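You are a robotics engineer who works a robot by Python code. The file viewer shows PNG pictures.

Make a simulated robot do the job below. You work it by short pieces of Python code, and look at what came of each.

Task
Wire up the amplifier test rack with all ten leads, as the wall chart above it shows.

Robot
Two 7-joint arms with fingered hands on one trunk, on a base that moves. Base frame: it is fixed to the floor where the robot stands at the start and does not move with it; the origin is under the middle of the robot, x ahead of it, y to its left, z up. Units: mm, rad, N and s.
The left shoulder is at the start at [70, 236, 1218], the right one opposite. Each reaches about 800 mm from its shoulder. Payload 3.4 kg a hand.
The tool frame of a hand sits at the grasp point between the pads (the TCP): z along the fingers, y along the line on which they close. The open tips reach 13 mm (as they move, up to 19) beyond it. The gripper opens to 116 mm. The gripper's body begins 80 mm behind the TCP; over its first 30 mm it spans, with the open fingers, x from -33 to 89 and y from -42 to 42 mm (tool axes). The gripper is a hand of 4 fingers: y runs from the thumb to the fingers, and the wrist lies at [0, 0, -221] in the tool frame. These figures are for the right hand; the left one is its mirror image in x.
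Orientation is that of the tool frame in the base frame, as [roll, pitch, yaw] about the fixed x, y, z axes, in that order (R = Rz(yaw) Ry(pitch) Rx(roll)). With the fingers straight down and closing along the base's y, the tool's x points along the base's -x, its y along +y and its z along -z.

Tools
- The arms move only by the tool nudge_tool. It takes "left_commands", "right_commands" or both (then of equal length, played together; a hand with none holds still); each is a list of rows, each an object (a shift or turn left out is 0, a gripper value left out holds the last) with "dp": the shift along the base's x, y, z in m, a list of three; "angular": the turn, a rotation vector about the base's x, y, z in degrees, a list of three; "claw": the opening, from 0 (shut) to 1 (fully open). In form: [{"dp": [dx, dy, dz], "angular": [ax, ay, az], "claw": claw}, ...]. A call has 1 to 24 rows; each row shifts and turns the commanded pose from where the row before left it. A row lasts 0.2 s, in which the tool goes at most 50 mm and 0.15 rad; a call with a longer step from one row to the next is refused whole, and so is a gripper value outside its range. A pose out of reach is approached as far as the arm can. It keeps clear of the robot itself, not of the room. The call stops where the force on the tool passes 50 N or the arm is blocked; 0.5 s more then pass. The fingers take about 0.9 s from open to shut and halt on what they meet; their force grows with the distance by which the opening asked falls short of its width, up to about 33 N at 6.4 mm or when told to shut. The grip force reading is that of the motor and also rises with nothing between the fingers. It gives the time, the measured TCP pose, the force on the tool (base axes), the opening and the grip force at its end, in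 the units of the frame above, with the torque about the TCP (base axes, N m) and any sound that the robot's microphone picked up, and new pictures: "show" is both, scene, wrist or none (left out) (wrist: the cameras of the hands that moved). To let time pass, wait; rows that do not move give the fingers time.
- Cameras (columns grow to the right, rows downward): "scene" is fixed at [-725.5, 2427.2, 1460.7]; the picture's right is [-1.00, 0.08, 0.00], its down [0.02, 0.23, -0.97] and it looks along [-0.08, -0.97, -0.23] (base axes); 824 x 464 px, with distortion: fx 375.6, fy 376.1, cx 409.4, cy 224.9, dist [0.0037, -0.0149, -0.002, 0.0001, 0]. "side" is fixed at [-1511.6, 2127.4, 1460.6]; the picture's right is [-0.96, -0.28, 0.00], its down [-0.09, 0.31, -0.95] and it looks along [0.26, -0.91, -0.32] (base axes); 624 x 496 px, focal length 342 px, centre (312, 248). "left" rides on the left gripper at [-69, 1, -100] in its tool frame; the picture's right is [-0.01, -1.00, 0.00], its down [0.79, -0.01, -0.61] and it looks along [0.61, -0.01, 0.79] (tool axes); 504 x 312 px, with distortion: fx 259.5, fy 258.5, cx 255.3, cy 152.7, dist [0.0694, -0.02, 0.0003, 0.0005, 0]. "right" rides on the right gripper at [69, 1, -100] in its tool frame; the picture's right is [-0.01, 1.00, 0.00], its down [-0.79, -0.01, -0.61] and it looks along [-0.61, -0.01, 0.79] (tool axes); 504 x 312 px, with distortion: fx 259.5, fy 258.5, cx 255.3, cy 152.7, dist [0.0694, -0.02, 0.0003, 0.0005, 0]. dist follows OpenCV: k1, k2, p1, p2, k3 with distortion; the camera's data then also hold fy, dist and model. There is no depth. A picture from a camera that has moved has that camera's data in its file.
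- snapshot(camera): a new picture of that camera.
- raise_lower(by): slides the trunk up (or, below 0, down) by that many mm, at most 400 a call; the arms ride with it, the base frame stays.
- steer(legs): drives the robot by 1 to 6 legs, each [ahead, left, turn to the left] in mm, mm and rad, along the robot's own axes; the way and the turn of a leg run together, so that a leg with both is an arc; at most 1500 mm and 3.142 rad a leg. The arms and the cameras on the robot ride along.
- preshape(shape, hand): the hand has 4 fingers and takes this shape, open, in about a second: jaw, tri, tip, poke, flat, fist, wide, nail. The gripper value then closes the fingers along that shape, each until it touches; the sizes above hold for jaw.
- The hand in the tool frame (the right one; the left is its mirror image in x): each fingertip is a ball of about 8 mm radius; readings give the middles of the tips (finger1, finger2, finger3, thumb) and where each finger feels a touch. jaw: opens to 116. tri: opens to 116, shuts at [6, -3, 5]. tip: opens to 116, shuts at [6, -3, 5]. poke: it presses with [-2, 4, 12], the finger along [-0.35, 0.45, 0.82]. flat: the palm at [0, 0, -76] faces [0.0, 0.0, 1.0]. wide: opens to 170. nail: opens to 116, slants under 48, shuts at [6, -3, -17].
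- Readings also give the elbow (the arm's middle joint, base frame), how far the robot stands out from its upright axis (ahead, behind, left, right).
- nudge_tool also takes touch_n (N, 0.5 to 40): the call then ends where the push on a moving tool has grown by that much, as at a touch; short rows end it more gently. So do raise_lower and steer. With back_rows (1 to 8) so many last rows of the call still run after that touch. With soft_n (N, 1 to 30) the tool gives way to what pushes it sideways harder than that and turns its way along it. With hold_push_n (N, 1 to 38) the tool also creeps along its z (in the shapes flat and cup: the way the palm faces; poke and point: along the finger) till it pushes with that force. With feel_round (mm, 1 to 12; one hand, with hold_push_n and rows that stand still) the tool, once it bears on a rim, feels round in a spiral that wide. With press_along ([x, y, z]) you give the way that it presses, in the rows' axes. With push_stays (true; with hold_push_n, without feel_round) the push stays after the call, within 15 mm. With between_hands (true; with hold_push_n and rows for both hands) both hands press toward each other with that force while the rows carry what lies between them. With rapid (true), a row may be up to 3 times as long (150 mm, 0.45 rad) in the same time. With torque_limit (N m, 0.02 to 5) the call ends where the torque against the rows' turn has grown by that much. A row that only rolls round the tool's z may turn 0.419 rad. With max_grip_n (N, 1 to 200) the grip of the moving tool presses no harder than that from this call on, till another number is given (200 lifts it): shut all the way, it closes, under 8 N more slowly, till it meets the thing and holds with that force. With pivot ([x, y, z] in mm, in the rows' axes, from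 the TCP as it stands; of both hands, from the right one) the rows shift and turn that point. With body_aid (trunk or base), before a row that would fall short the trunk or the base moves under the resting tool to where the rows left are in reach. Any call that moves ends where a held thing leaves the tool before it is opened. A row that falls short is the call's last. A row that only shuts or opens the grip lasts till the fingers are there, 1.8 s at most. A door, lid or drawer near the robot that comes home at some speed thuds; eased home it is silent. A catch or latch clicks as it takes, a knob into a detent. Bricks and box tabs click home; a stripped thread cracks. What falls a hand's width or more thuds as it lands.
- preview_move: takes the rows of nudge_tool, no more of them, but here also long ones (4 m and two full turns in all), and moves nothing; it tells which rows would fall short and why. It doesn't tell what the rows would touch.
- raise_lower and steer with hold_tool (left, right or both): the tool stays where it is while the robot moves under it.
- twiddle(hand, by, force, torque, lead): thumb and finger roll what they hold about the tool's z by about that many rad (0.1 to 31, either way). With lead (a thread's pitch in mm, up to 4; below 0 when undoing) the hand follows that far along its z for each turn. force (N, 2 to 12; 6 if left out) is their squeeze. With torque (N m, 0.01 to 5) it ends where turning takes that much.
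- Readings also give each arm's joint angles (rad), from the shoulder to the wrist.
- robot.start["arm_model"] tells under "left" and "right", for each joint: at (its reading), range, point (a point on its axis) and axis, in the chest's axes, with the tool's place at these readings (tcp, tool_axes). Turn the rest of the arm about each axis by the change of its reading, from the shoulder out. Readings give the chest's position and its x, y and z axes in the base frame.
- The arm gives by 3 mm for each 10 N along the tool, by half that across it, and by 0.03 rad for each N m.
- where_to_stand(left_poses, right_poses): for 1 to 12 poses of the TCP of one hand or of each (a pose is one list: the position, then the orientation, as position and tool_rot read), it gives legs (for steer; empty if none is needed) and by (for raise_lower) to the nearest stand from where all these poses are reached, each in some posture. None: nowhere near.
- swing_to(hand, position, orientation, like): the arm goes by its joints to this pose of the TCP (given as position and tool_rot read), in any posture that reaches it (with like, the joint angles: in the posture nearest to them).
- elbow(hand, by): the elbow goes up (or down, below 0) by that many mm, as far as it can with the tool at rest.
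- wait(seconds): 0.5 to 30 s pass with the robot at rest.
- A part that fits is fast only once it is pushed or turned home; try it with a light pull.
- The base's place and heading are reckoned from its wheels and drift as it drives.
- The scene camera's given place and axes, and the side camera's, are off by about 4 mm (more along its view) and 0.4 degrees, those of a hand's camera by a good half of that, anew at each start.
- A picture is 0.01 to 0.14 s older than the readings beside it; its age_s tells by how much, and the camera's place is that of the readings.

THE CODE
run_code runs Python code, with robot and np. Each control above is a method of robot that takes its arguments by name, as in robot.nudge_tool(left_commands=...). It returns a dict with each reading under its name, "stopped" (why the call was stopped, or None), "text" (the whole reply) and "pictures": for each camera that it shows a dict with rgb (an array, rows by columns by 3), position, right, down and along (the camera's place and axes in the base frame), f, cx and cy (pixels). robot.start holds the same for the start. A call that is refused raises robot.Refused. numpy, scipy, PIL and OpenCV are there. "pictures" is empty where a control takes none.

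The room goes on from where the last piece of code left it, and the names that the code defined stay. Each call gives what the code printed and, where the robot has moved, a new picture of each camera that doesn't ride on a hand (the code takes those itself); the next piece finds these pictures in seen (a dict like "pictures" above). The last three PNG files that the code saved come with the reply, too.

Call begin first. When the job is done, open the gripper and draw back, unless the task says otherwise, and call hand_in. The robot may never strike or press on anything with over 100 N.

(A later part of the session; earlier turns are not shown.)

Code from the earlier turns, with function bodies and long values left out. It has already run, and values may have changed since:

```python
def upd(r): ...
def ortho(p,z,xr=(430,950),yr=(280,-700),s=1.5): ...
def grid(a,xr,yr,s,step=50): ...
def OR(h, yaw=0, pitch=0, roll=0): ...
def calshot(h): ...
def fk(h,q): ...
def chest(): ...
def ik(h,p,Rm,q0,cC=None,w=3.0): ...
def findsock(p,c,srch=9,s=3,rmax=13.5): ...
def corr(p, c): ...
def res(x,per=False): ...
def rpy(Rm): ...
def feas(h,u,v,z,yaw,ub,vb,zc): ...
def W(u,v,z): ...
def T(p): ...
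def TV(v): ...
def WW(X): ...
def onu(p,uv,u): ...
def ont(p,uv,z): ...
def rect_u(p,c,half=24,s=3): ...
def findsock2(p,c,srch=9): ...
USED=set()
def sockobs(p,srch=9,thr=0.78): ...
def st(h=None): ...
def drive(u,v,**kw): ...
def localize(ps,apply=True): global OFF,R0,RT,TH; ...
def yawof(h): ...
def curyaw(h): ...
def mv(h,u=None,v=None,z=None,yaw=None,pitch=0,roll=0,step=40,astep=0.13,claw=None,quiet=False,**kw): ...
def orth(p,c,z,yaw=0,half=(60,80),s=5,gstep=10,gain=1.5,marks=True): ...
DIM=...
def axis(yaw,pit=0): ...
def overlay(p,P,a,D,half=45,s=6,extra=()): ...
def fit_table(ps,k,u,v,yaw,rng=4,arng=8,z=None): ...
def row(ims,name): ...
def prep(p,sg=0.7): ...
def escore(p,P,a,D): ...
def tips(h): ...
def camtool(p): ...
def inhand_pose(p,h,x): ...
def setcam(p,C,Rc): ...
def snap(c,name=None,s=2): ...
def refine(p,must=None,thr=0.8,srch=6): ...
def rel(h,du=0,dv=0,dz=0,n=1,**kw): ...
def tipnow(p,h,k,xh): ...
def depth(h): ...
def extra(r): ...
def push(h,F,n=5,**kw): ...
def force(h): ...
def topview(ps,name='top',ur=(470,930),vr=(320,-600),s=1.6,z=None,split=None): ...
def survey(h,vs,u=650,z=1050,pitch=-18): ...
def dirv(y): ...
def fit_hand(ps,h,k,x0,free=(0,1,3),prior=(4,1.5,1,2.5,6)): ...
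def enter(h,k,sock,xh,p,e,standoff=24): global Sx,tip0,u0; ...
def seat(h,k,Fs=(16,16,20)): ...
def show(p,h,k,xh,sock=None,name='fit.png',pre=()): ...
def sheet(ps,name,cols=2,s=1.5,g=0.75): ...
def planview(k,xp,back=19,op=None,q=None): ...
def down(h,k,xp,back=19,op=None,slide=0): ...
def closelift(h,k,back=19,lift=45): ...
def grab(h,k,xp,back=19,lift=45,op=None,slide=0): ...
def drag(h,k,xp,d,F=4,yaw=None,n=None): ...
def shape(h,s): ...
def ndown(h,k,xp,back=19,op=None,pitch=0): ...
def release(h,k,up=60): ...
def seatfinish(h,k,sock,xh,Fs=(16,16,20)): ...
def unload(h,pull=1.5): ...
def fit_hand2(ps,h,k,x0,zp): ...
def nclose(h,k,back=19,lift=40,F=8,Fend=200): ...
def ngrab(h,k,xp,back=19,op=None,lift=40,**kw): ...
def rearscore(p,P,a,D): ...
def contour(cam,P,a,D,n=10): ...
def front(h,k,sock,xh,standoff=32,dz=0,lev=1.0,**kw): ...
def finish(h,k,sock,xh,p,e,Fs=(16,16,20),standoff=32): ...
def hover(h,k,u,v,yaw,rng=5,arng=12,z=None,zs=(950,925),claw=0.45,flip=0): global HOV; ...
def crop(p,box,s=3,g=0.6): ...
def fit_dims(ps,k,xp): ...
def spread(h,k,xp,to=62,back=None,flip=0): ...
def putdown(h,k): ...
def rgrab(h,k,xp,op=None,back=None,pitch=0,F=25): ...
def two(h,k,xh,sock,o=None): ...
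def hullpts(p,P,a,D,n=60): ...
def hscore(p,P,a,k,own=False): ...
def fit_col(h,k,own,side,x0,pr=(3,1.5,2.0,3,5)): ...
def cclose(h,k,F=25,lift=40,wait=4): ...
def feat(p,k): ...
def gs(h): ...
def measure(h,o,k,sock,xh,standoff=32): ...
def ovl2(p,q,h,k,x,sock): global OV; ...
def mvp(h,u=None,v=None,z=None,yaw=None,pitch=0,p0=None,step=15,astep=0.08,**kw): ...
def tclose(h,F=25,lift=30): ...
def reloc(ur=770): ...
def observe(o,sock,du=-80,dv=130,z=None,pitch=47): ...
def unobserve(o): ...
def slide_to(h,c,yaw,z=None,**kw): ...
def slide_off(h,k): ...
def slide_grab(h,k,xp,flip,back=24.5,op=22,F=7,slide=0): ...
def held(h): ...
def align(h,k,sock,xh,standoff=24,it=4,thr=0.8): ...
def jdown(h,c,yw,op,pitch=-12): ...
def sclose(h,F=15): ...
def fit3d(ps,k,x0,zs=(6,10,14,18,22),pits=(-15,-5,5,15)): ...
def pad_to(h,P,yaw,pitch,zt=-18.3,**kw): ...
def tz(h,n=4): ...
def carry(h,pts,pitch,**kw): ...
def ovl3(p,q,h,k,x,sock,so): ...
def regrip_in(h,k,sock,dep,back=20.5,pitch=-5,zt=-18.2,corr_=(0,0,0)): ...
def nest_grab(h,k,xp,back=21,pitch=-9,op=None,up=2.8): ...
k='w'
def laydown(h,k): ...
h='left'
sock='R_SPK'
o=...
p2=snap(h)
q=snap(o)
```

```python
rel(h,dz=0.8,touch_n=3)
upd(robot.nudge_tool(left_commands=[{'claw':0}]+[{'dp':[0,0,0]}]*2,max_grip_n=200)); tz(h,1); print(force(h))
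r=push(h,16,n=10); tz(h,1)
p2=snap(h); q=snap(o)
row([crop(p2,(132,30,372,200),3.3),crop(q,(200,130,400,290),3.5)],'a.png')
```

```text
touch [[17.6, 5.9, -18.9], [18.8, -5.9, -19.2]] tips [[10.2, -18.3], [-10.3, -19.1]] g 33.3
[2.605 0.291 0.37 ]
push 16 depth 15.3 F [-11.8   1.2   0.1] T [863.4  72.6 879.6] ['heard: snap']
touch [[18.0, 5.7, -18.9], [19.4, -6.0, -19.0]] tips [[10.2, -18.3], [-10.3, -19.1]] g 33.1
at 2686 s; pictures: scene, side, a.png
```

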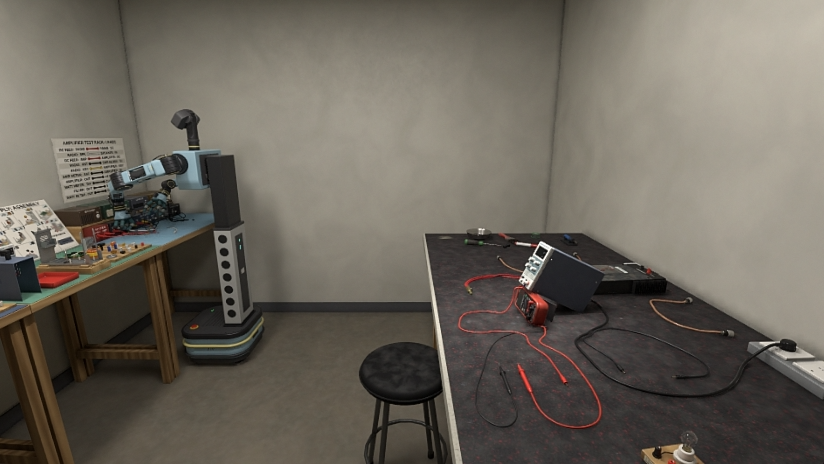

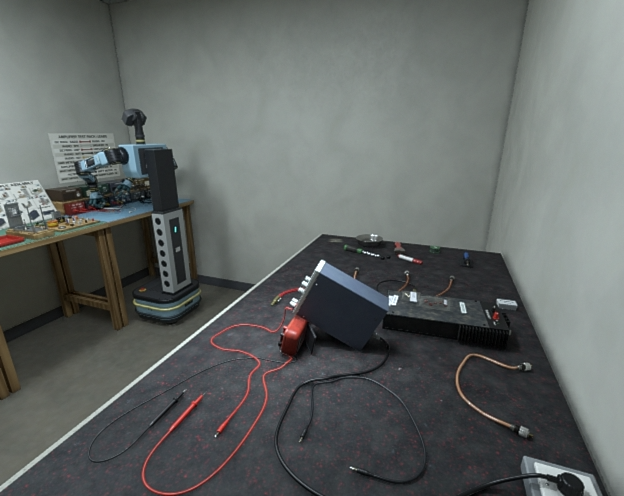

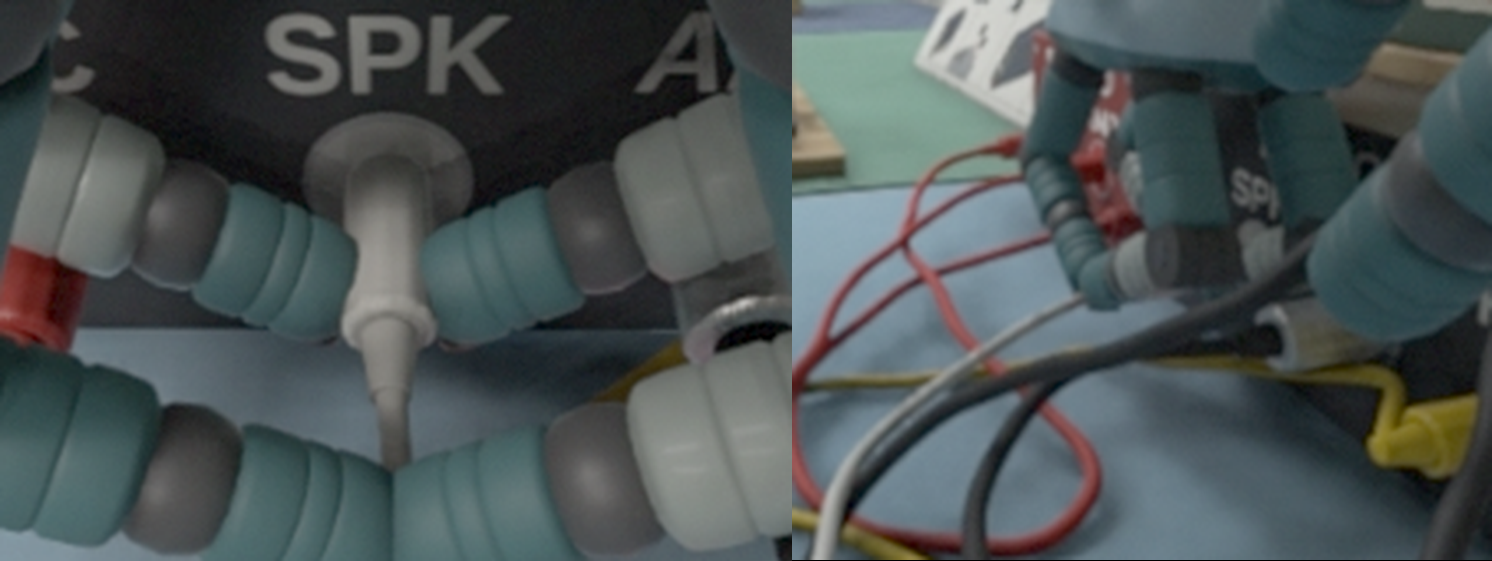

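```python
print(unload(h)); USED.add(sock); print(release(h,k)); p3=snap(h)
rel(o,du=-25,dv=-30,dz=80,n=4,touch_n=4); mv(o,730,-110,1070,yaw=30); mv(o,730,-300,1060,yaw=0)
mv(h,780,80,1030,yaw=0,claw=0.7); p4=snap(h)
mv(h,660,60,1030,yaw=0); p5=snap(h); st(h); st(o)
row([crop(p3,(0,0,504,312),1.0),crop(p4,(0,0,504,312),1.0),crop(p5,(0,0,504,312),1.0)],'a.png')
```

```text
pull [1.9 0.6 0. ] depth 14.3
push 8 depth 14.9 F [-6.8  2.1  0. ] T [863.   72.9 879.8] []
True
True
left T [ 659.1   61.8 1027.6] elb [ 670.  365. 1296.] F [-0.3  0.3  0.3] w 81.6 g 0.0 q [ 1.55  0.59 -1.75  2.29  1.43 -1.44  0.13]
t 2709.1 stop None chest z 1304.5
right T [ 730.8 -300.8 1061.3] elb [ 506. -505. 1284.] F [0.7 0.9 0.3] w 81.3 g 0.1 q [ 1.14  1.4  -1.19  2.24  1.48 -1.58 -0.74]
t 2709.1 stop None chest z 1304.5
at 2709 s; pictures: scene, side, a.png
```

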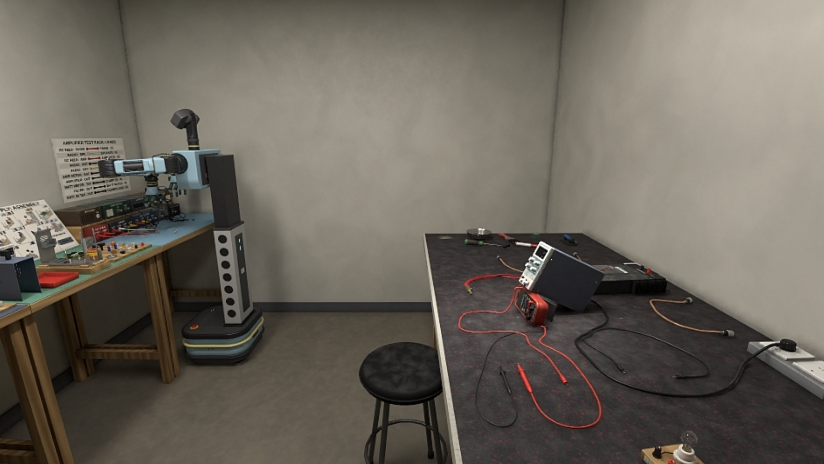

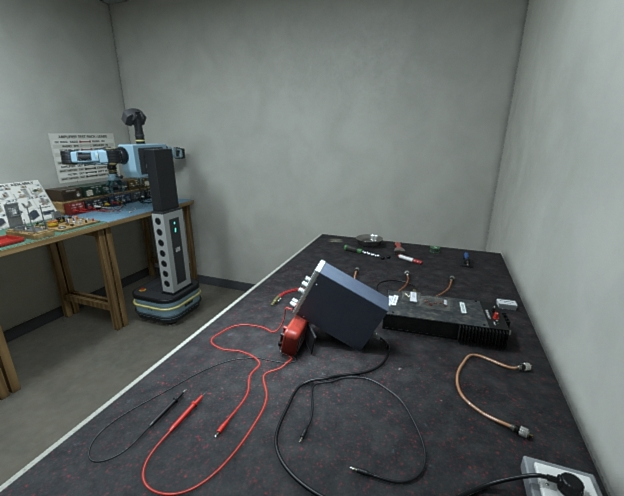

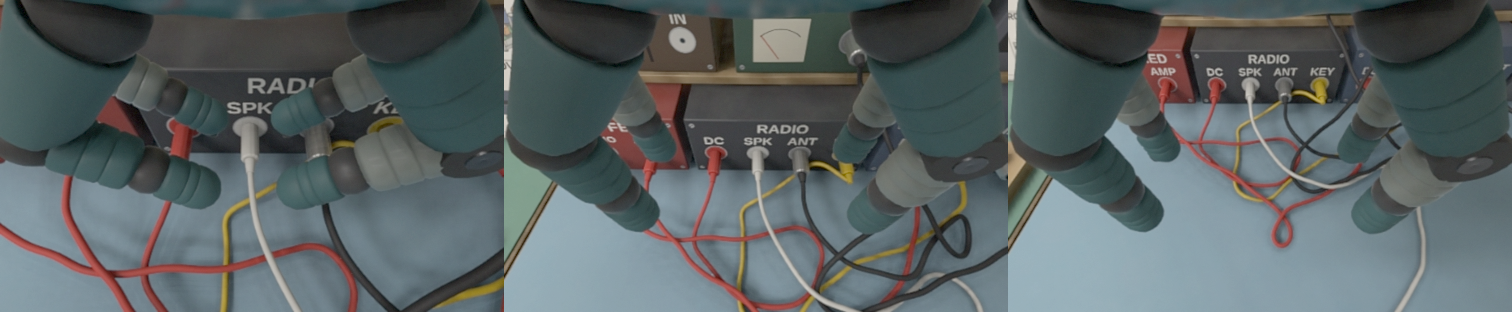

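```python
upd(robot.raise_lower(by=35))
ps=survey('left',[80,-40],u=640,z=1060,pitch=-18)
topview(ps,'top',ur=(470,930),vr=(320,-260),s=2.0); st(h)
```

```text
left T [ 680.4  -40.5 1060. ] elb [ 701.  263. 1329.] F [-0.6 -1.  -0.5] w 115.3 g 0.1 q [ 1.58  0.2  -1.74  1.95  1.52 -1.41  0.17]
t 2716.0 stop None chest z 1332.7
at 2716 s; pictures: scene, side, top.png
```

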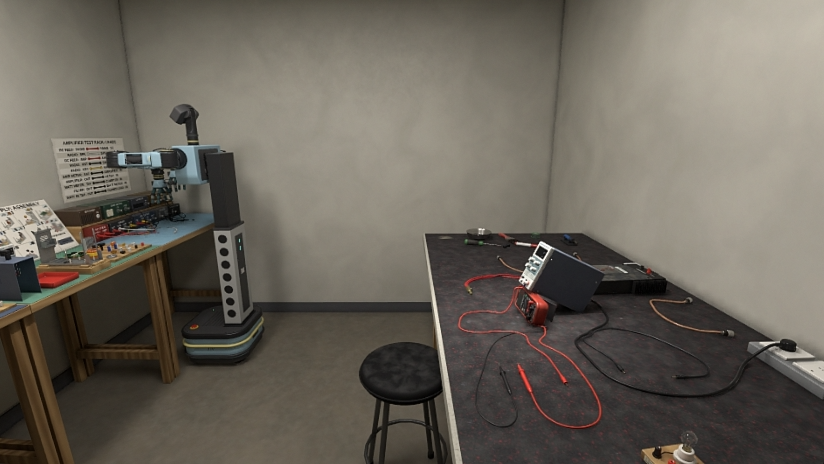

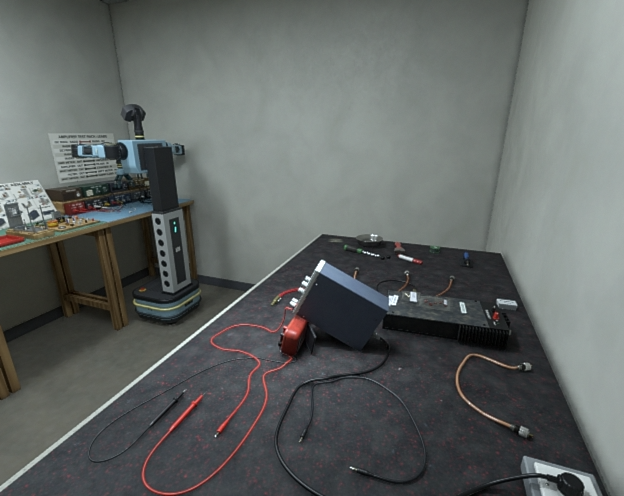

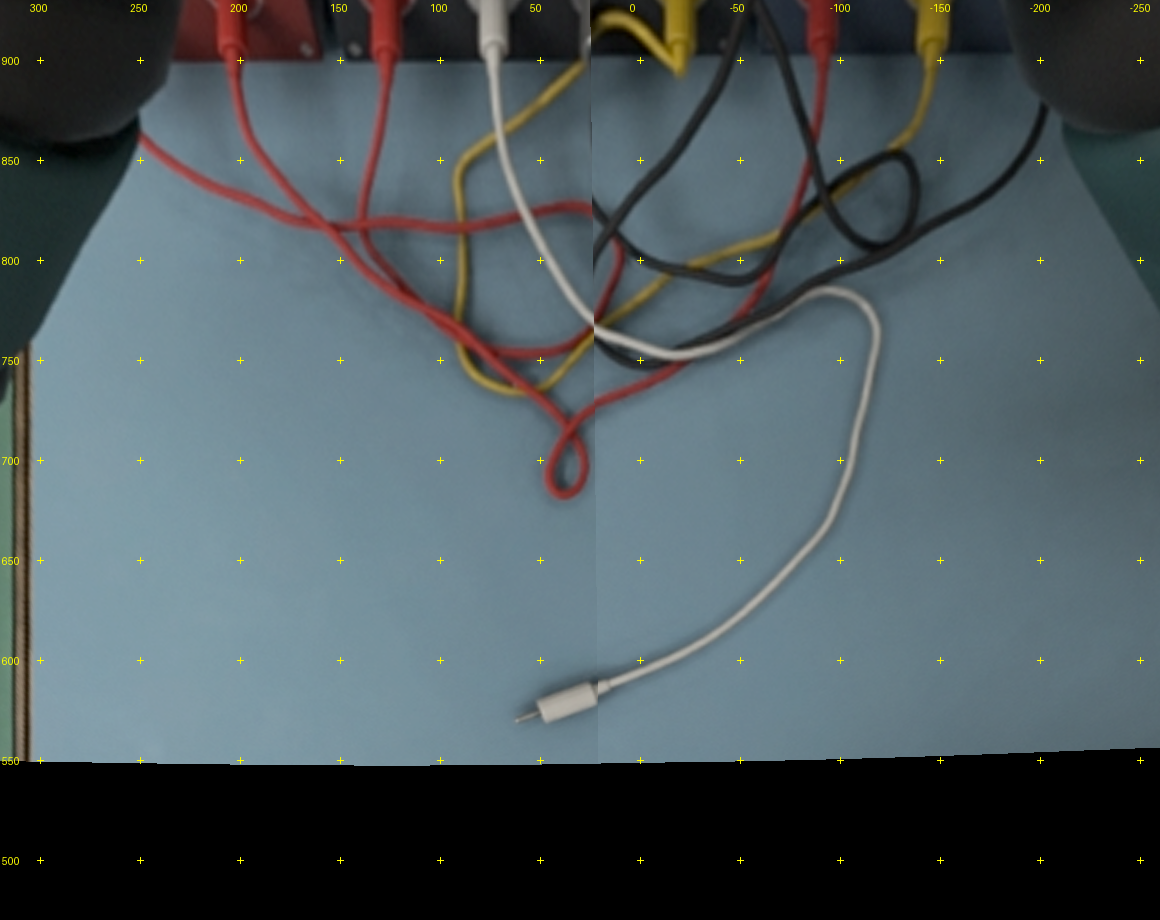

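```python
shape(h,'nail')
mv(h,640,20,1010,yaw=60,claw=0.45); st(h)
xp=hover(h,'w',579,36,109,rng=6); print(xp); st(h)
row(HOV[:2],'a.png')
```

```text
left T [ 639.3   19.  1009.4] elb [ 688.  314. 1299.] F [ 0.3 -1.  -0.5] w 52.2 g 0.1 q [ 1.47  0.39 -1.85  2.2   1.31 -1.37  1.31]
t 2719.3 stop None chest z 1332.5
plug centre [578.8  37.9 109.7] score 4.46
plug centre [578.1  37.8 109.9] score 4.39
[578.303  37.814 109.838]
left T [585.5  16.2 925.3] elb [ 670.  302. 1228.] F [ 0.  -0.3  0.3] w 52.2 g 0.1 q [ 1.19  0.33 -1.99  2.14  0.96 -1.35  2.3 ]
t 2723.0 stop None chest z 1339.9
at 2723 s; pictures: scene, side, a.png
```

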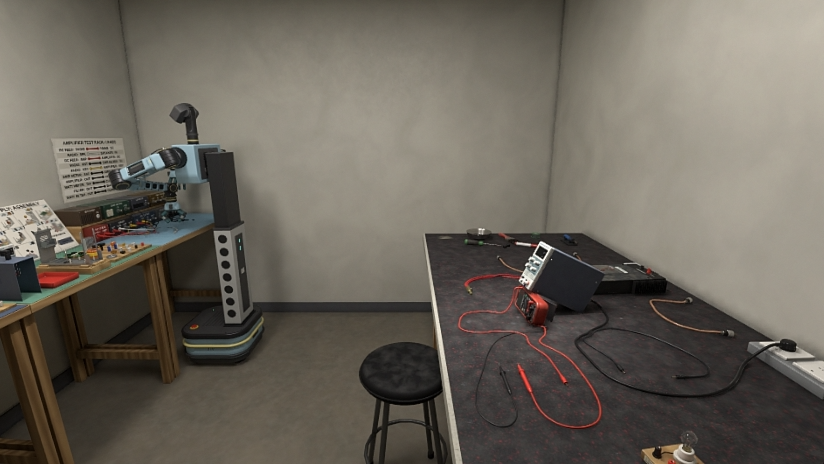

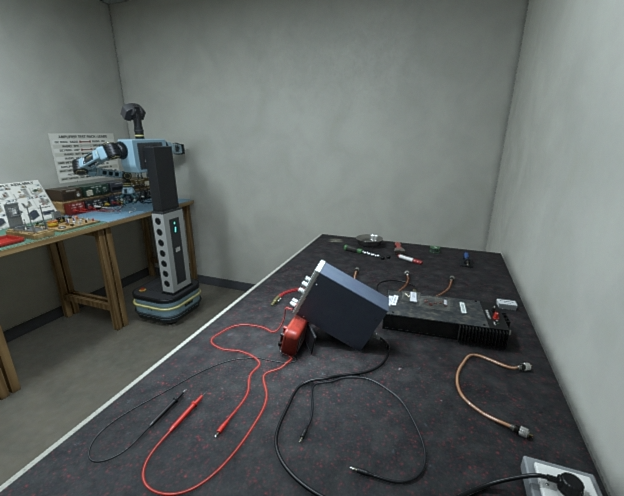

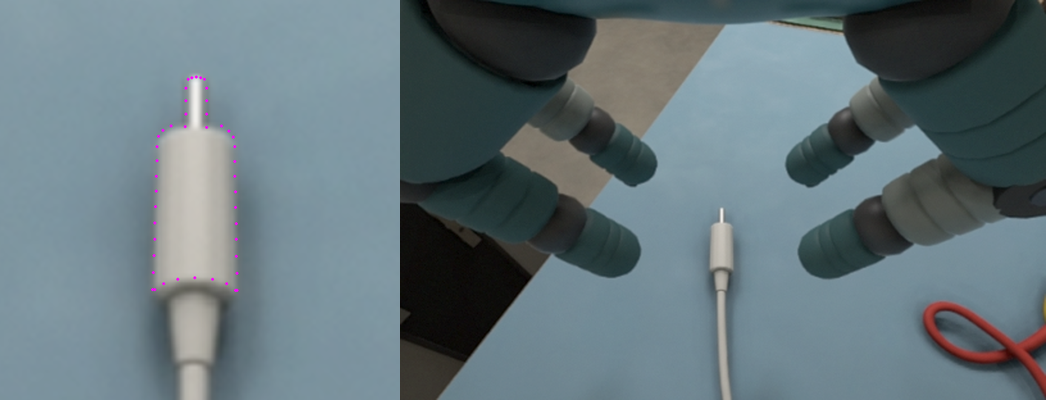

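```python
p=nest_grab(h,'w',xp,back=21,pitch=-9); st(h)
xh=np.array([40.7,-0.5,-12.1,1.0,8.5])
P,a=inhand_pose(p,h,xh)
row([overlay(p,P,a,DIM[k],half=40,s=5),crop(p,(0,0,504,312),1.3)],'a.png')
```

```text
ndown: err [-0.6 -0.1] z 855.0 touch
tips [[-18.8, 17.4, -18.0], [18.8, 18.2, -17.6], [19.0, -18.4, -17.6], [-19.3, -19.0, -17.5]] [('left_touch', [None, [22.7, 16.4, -8.8], [23.3, -15.8, -9.1], None])]
touch [[18.8, 5.6, -13.7], [19.1, -4.2, -14.0]] tips [[11.2, -16.8], [-9.4, -17.0]] g 4.7
touch [[18.3, 6.0, -13.6], [19.0, -3.6, -14.1]] tips [[11.2, -16.8], [-9.4, -17.0]] g 5.3
touch [[18.0, 7.1, -9.1], [18.0, -4.4, -9.9]] tips [[9.8, -17.8], [-8.3, -18.4]] g 21.1
left T [587.1  13.  867.7] elb [ 652.  319. 1200.] F [ 0.1  0.3 -0.2] w 0.6 g 21.1 q [ 1.08  0.4  -2.09  2.07  0.68 -1.13  2.31]
t 2735.8 stop None chest z 1337.6
at 2736 s; pictures: scene, side, a.png
```

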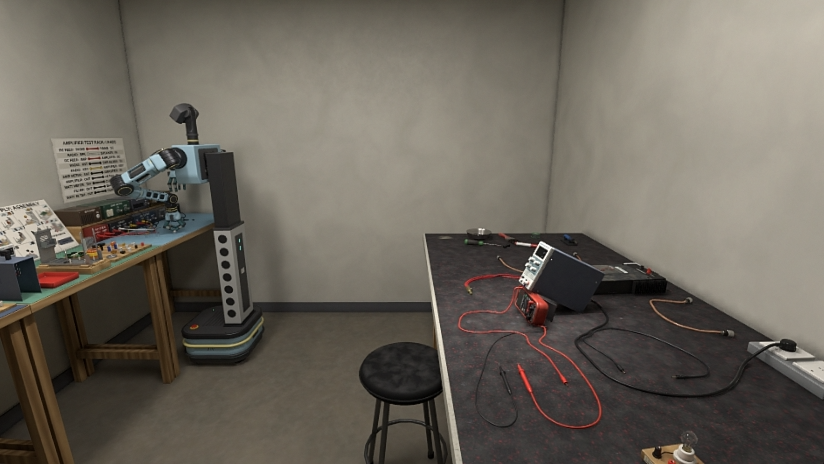

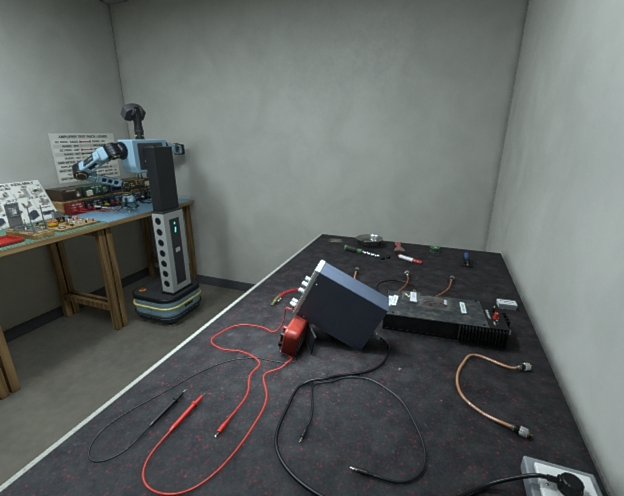

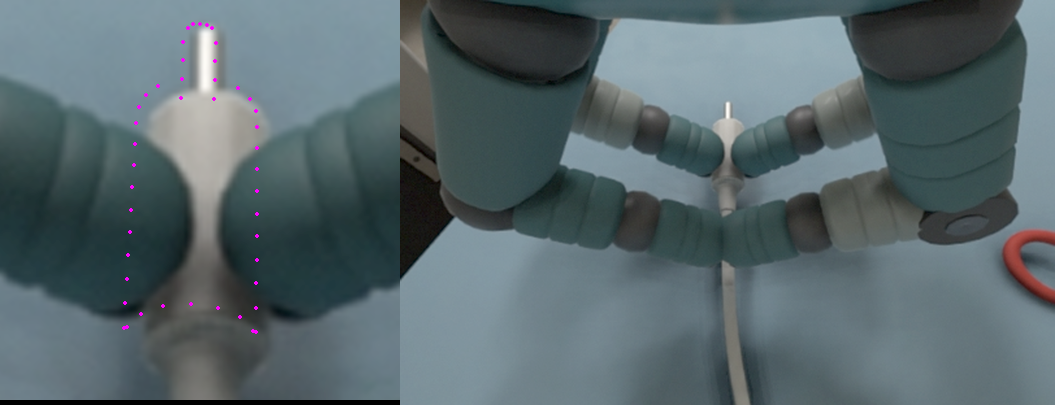

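```python
ok=carry(h,[(595,20,905,105),(625,65,935,75),(690,110,960,40),(770,140,985,10)],-8)
tz(h,1); st(h); p=snap(h)
P,a=inhand_pose(p,h,xh)
row([overlay(p,P,a,DIM[k],half=40,s=5),crop(p,(0,0,504,312),1.3)],'a.png')
```

```text
(595, 20, 905, 105) [[18.4, 6.9, -8.2], [18.9, -4.6, -9.9]] [-0.7  1.3 -0.5]
(625, 65, 935, 75) [[18.8, 7.2, -8.9], [19.4, -5.3, -9.7]] [-0.2  0.7  0.4]
(690, 110, 960, 40) [[18.2, 6.9, -8.1], [18.6, -5.0, -9.8]] [0.7 0.5 0.4]
(770, 140, 985, 10) [[17.5, 7.3, -9.2], [18.7, -5.4, -10.0]] [ 0.4 -0.1  0.3]
touch [[18.0, 7.0, -9.2], [19.0, -5.4, -10.2]] tips [[11.0, -17.3], [-8.3, -18.4]] g 23.0
left T [771.4 141.3 986.1] elb [ 659.  381. 1345.] F [0.2 0.3 0. ] w 0.5 g 23.0 q [ 1.66  0.65 -2.09  1.8   1.67 -1.14 -0.32]
t 2749.7 stop None chest z 1341.6
at 2750 s; pictures: scene, side, a.png
```

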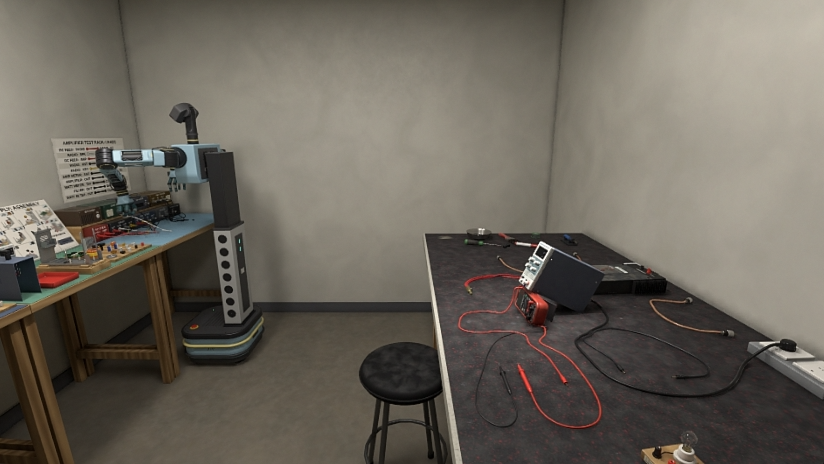

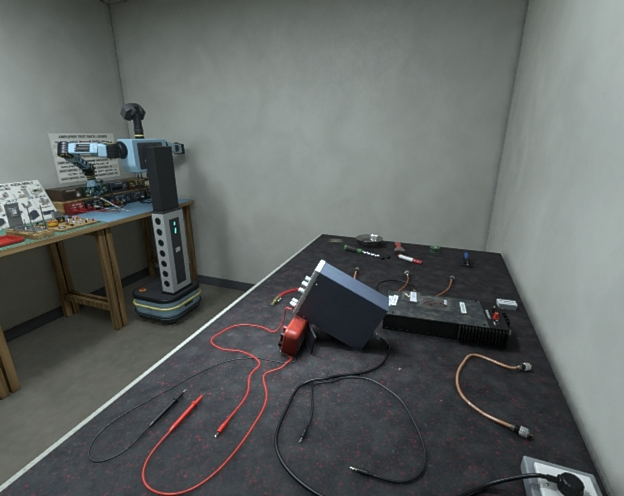

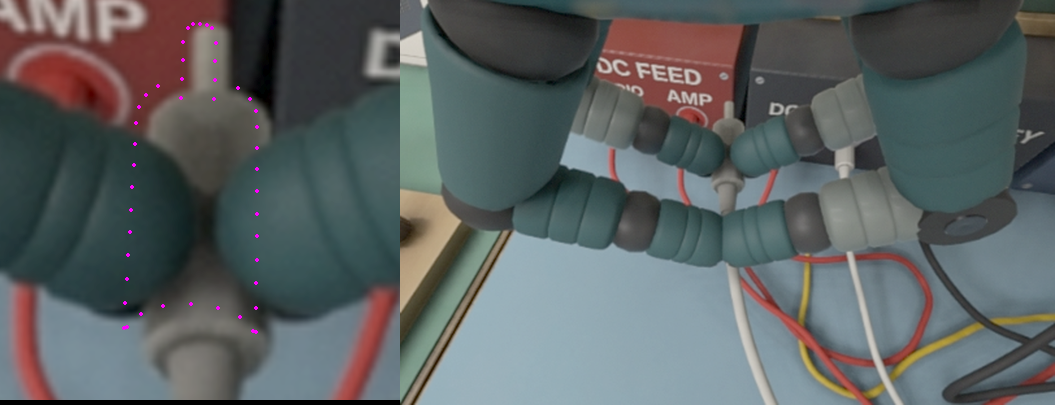

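```python
sock='SPK_IN'
xh=np.array([40.3,0.5,-12.0,-0.3,8.5])
front(h,k,sock,xh,lev=0.85,touch_n=3,standoff=36); tz(h,1)
p,e=align(h,k,sock,xh,standoff=36); st(h)
mv(o,740,-140,1090,yaw=40); st(o)
observe('right','SPK_IN',dv=140,du=-100,z=1050,pitch=47)
p,_=refine(snap(h),sock,thr=0.7); q=snap(o)
ovl3(p,q,h,k,xh,sock,36)
row([crop(p,(0,0,504,312),1.5),crop(q,(0,0,504,312),1.5)],'c.png')
```

```text
touch [[17.6, 6.7, -8.9], [18.5, -4.0, -10.3]] tips [[11.0, -17.3], [-8.3, -18.4]] g 22.9
align [ 0.1 -0.   1.2] axis [0.2 1. ] ['SPK_IN'] | align [ 0.1 -0.3  0.1] axis [0.3 1. ] ['SPK_IN'] | 
left T [872.7 150.8 990. ] elb [ 680.  332. 1329.] F [ 0.  -0.2  0. ] w 0.5 g 23.2 q [ 1.58  0.46 -2.    1.3   1.8  -1.25 -0.8 ]
t 2755.3 stop None chest z 1337.3
right T [ 737.8 -139.3 1091.1] elb [ 626. -423. 1277.] F [0.2 0.8 0.3] w 81.3 g 0.0 q [ 1.24  0.83 -1.3   2.17  1.4  -1.71 -0.97]
t 2757.4 stop None chest z 1337.2
right T [ 864.    11.4 1050.5] elb [ 635. -356. 1199.] F [-0.8 -0.1  0.2] w 81.3 g 0.0 q [ 0.92  0.55 -1.09  1.52  1.62 -1.05 -2.46]
t 2764.3 stop None chest z 1339.0
at 2764 s; pictures: scene, side, a.png, c.png
```

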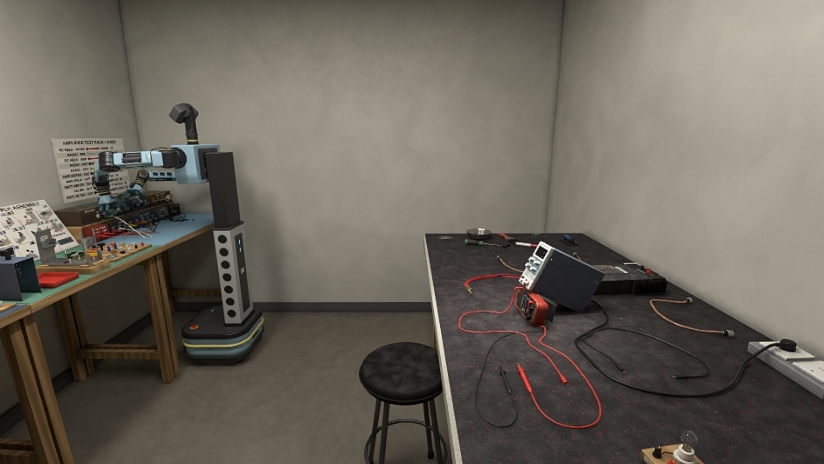

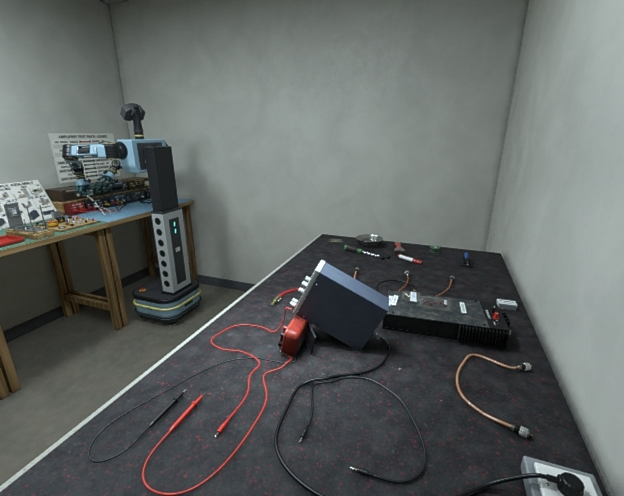

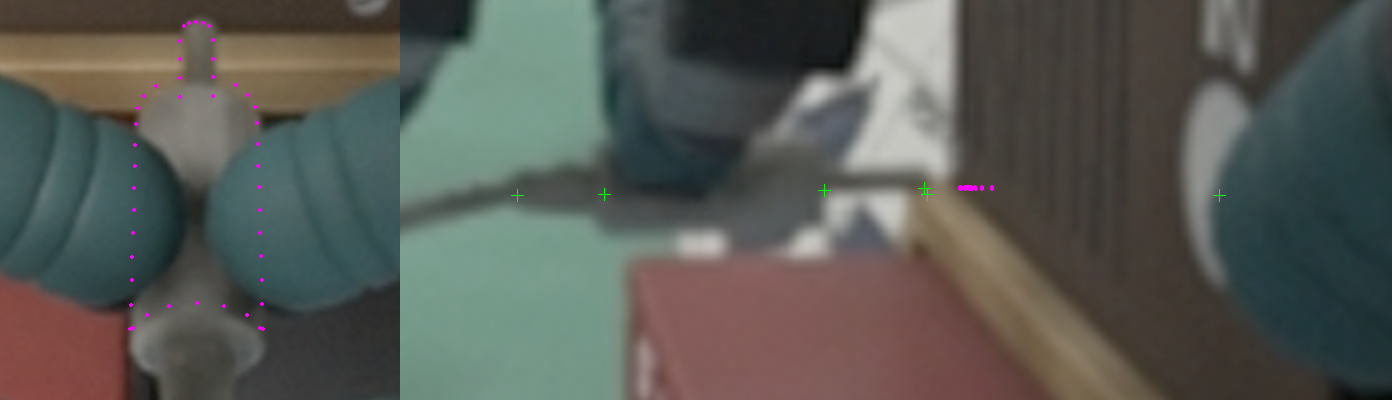

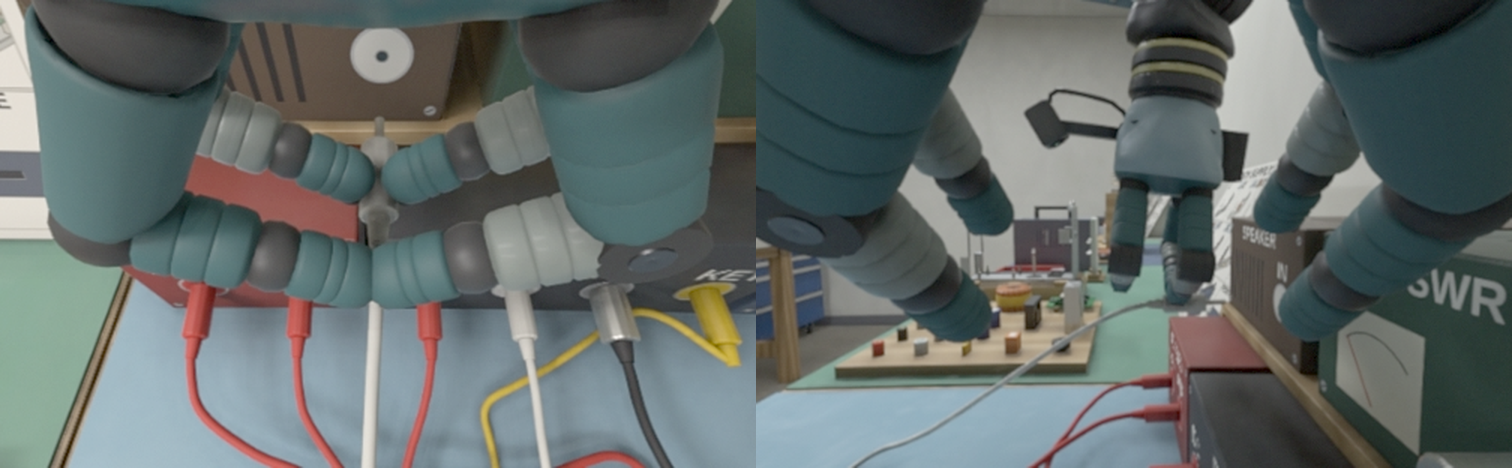

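```python
mv(o,858,8,1050,yaw=81,pitch=47,step=15,touch_n=3)
p,e=align(h,k,sock,xh,standoff=36)
p,_=refine(snap(h),sock,thr=0.7); q=snap(o)
ovl3(p,q,h,k,xh,sock,36)
```

```text
align [ 0.1 -1.3 -0.4] axis [0.2 1. ] ['SPK_IN'] | align [0.1 0.6 0. ] axis [0.2 1.1] ['SPK_IN'] | align [-0.1 -0.1 -0.1] axis [0.2 1. ] ['SPK_IN'] |
at 2767 s; pictures: scene, side, a.png
```

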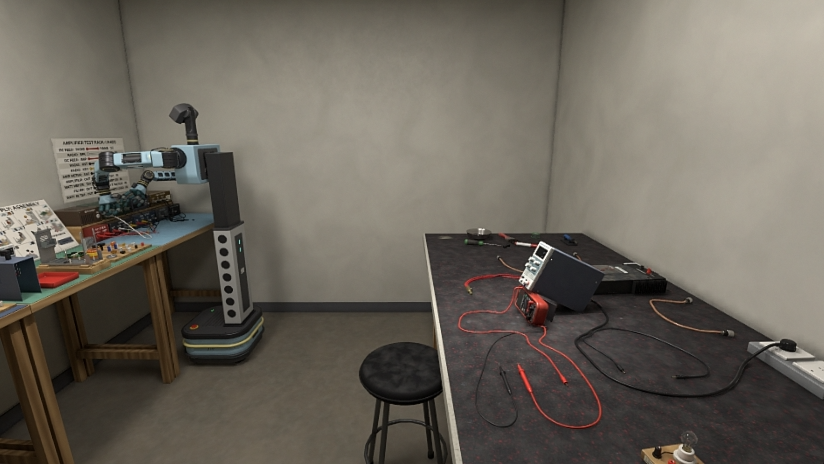

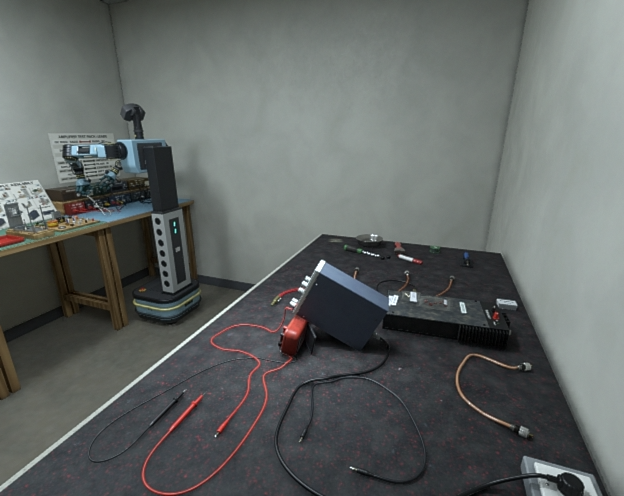

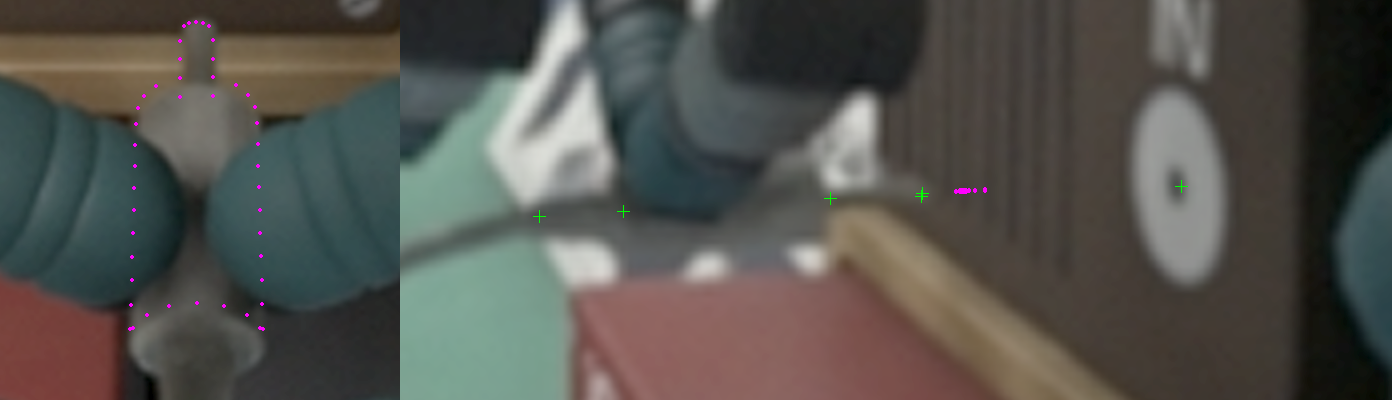

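```python
xh=np.array([40.6,0.7,-12.3,0.2,8.7])
p,e=align(h,k,sock,xh,standoff=36)
d=enter(h,k,sock,xh,p,e,36)
print(force(h)); tz(h,1)
p2=snap(h); q=snap(o)
row([crop(p2,(152,30,352,200),3.5),crop(q,(200,130,400,290),3.5)],'a.png')
```

```text
align [-0.5  0.2 -0.7] axis [-0.3  1.2] ['SPK_IN'] | align [-0.1  0.  -0.2] axis [-0.3  1.2] ['SPK_IN'] | 
first touch depth 4.4 True []
[2.532 0.466 1.1  ]
touch [[18.2, 7.1, -8.4], [19.6, -5.0, -10.0]] tips [[11.0, -17.3], [-8.3, -18.4]] g 23.0
at 2772 s; pictures: scene, side, a.png
```

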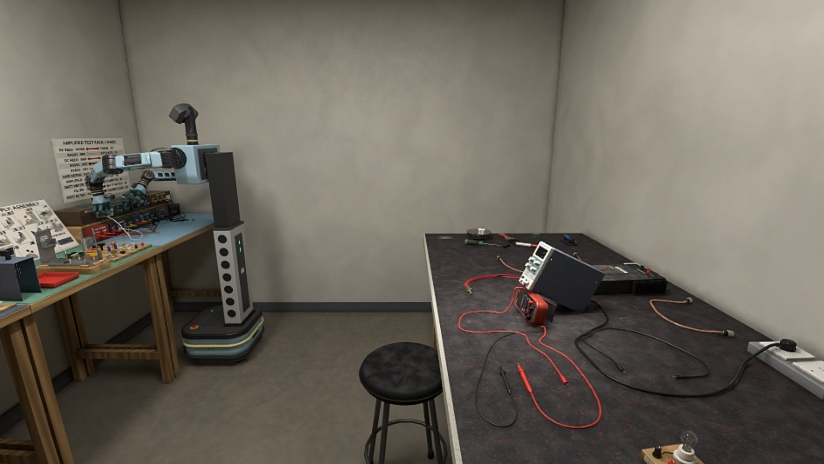

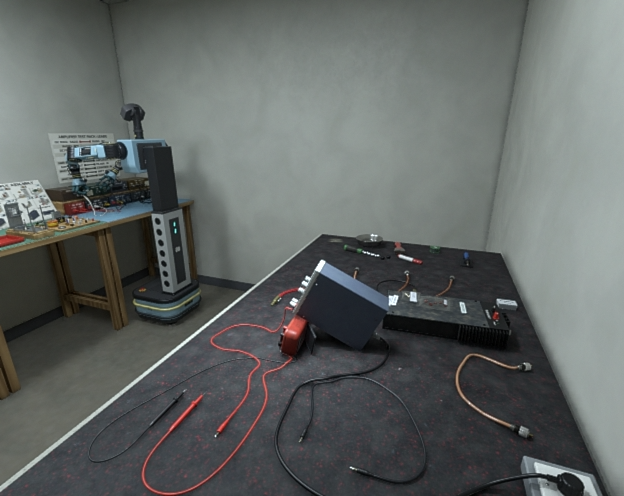

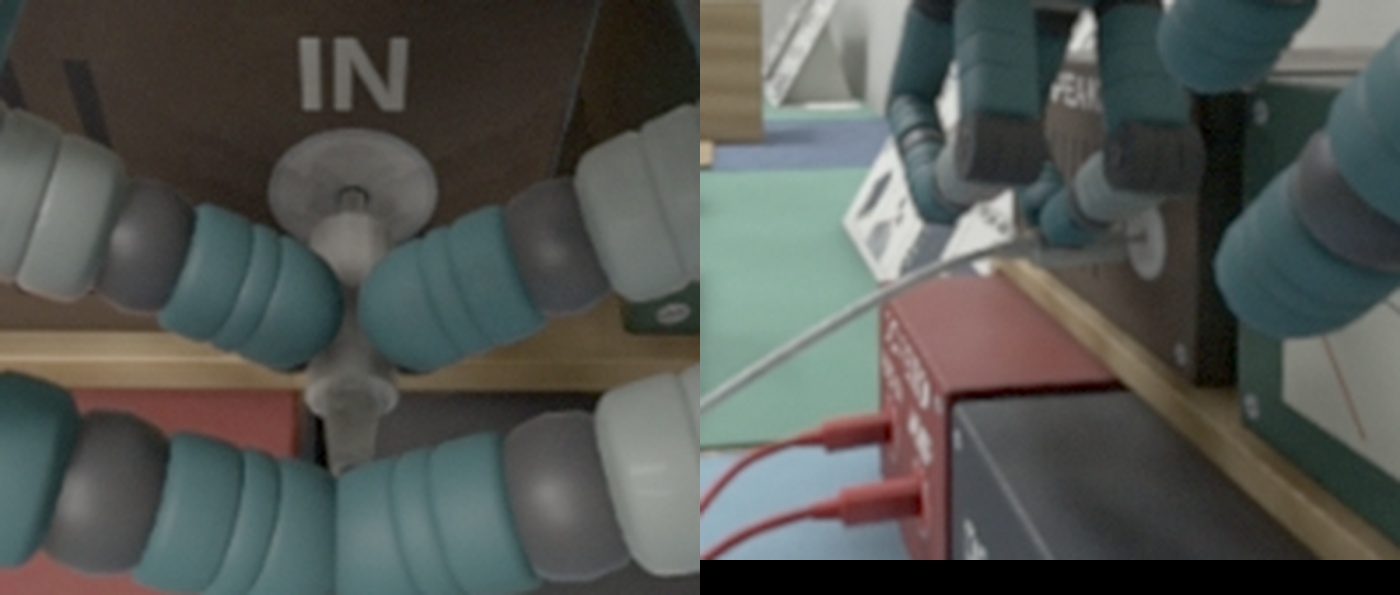

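```python
for F,n in [(6.5,6),(8.5,4),(10,5)]:
    r=push(h,F,n=n); tz(h,1)
    if 'snap' in str(extra(r)): break
p2=snap(h); q=snap(o)
row([crop(p2,(152,30,352,200),3.5),crop(q,(200,130,400,290),3.5)],'a.png')
```

```text
push 6.5 depth 8.1 F [-3.   0.7  0.6] T [916.8 150.8 988.3] []
touch [[17.5, 6.9, -9.2], [19.1, -5.0, -9.8]] tips [[11.0, -17.3], [-8.3, -18.4]] g 22.9
push 8.5 depth 8.6 F [-6.6  0.8  1.4] T [917.3 150.8 988.5] []
touch [[17.6, 7.4, -8.7], [19.3, -5.4, -10.2]] tips [[11.0, -17.3], [-8.3, -18.4]] g 23.0
push 10 depth 9.1 F [-7.8  0.7  1.4] T [917.8 149.9 988. ] []
touch [[17.7, 6.8, -8.3], [19.5, -4.7, -9.8]] tips [[11.0, -17.3], [-8.3, -18.4]] g 23.1
at 2777 s; pictures: scene, side, a.png
```

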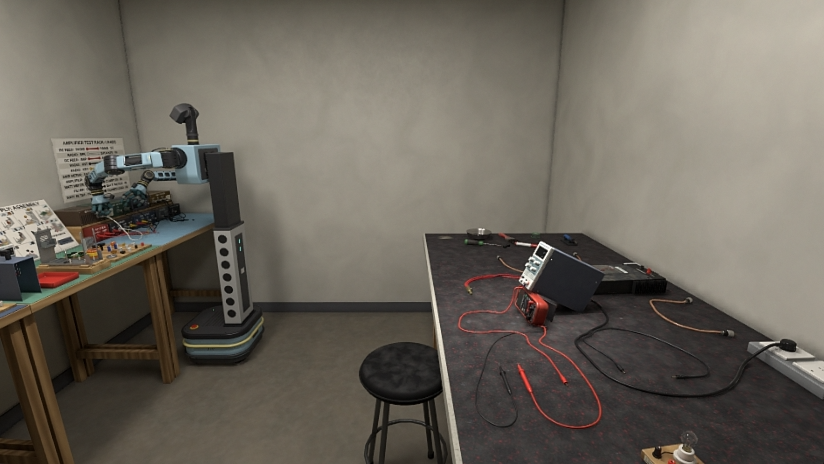

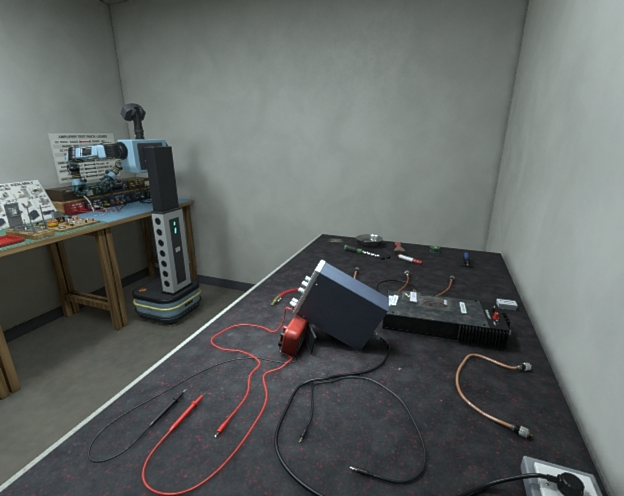

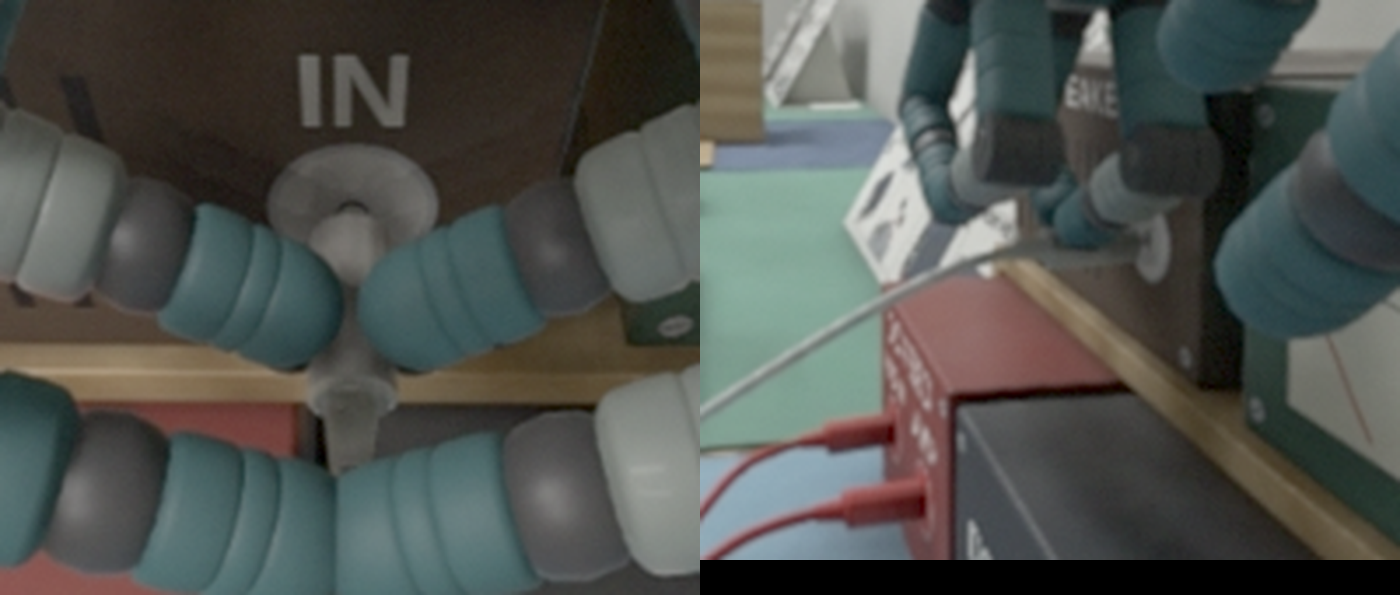

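```python
regrip_in(h,k,sock,9,zt=-19.3,corr_=(0,0,0)); st(h)
p2=snap(h); q=snap(o)
row([crop(p2,(132,30,372,200),3.3),crop(q,(200,130,400,290),3.5)],'a.png')
```

```text
free [-0.4 -0.2 -0.1]
pad err [-0.2 -0.1 -0.7]
[-0.  -0.3 -0. ]
left T [918.8 150.3 980.4] elb [ 691.  299. 1311.] F [-0.5  0.1  0.3] w 19.7 g 0.1 q [ 1.51  0.35 -1.96  1.04  1.78 -1.26 -0.92]
t 2781.8 stop None chest z 1338.5
at 2782 s; pictures: scene, side, a.png
```

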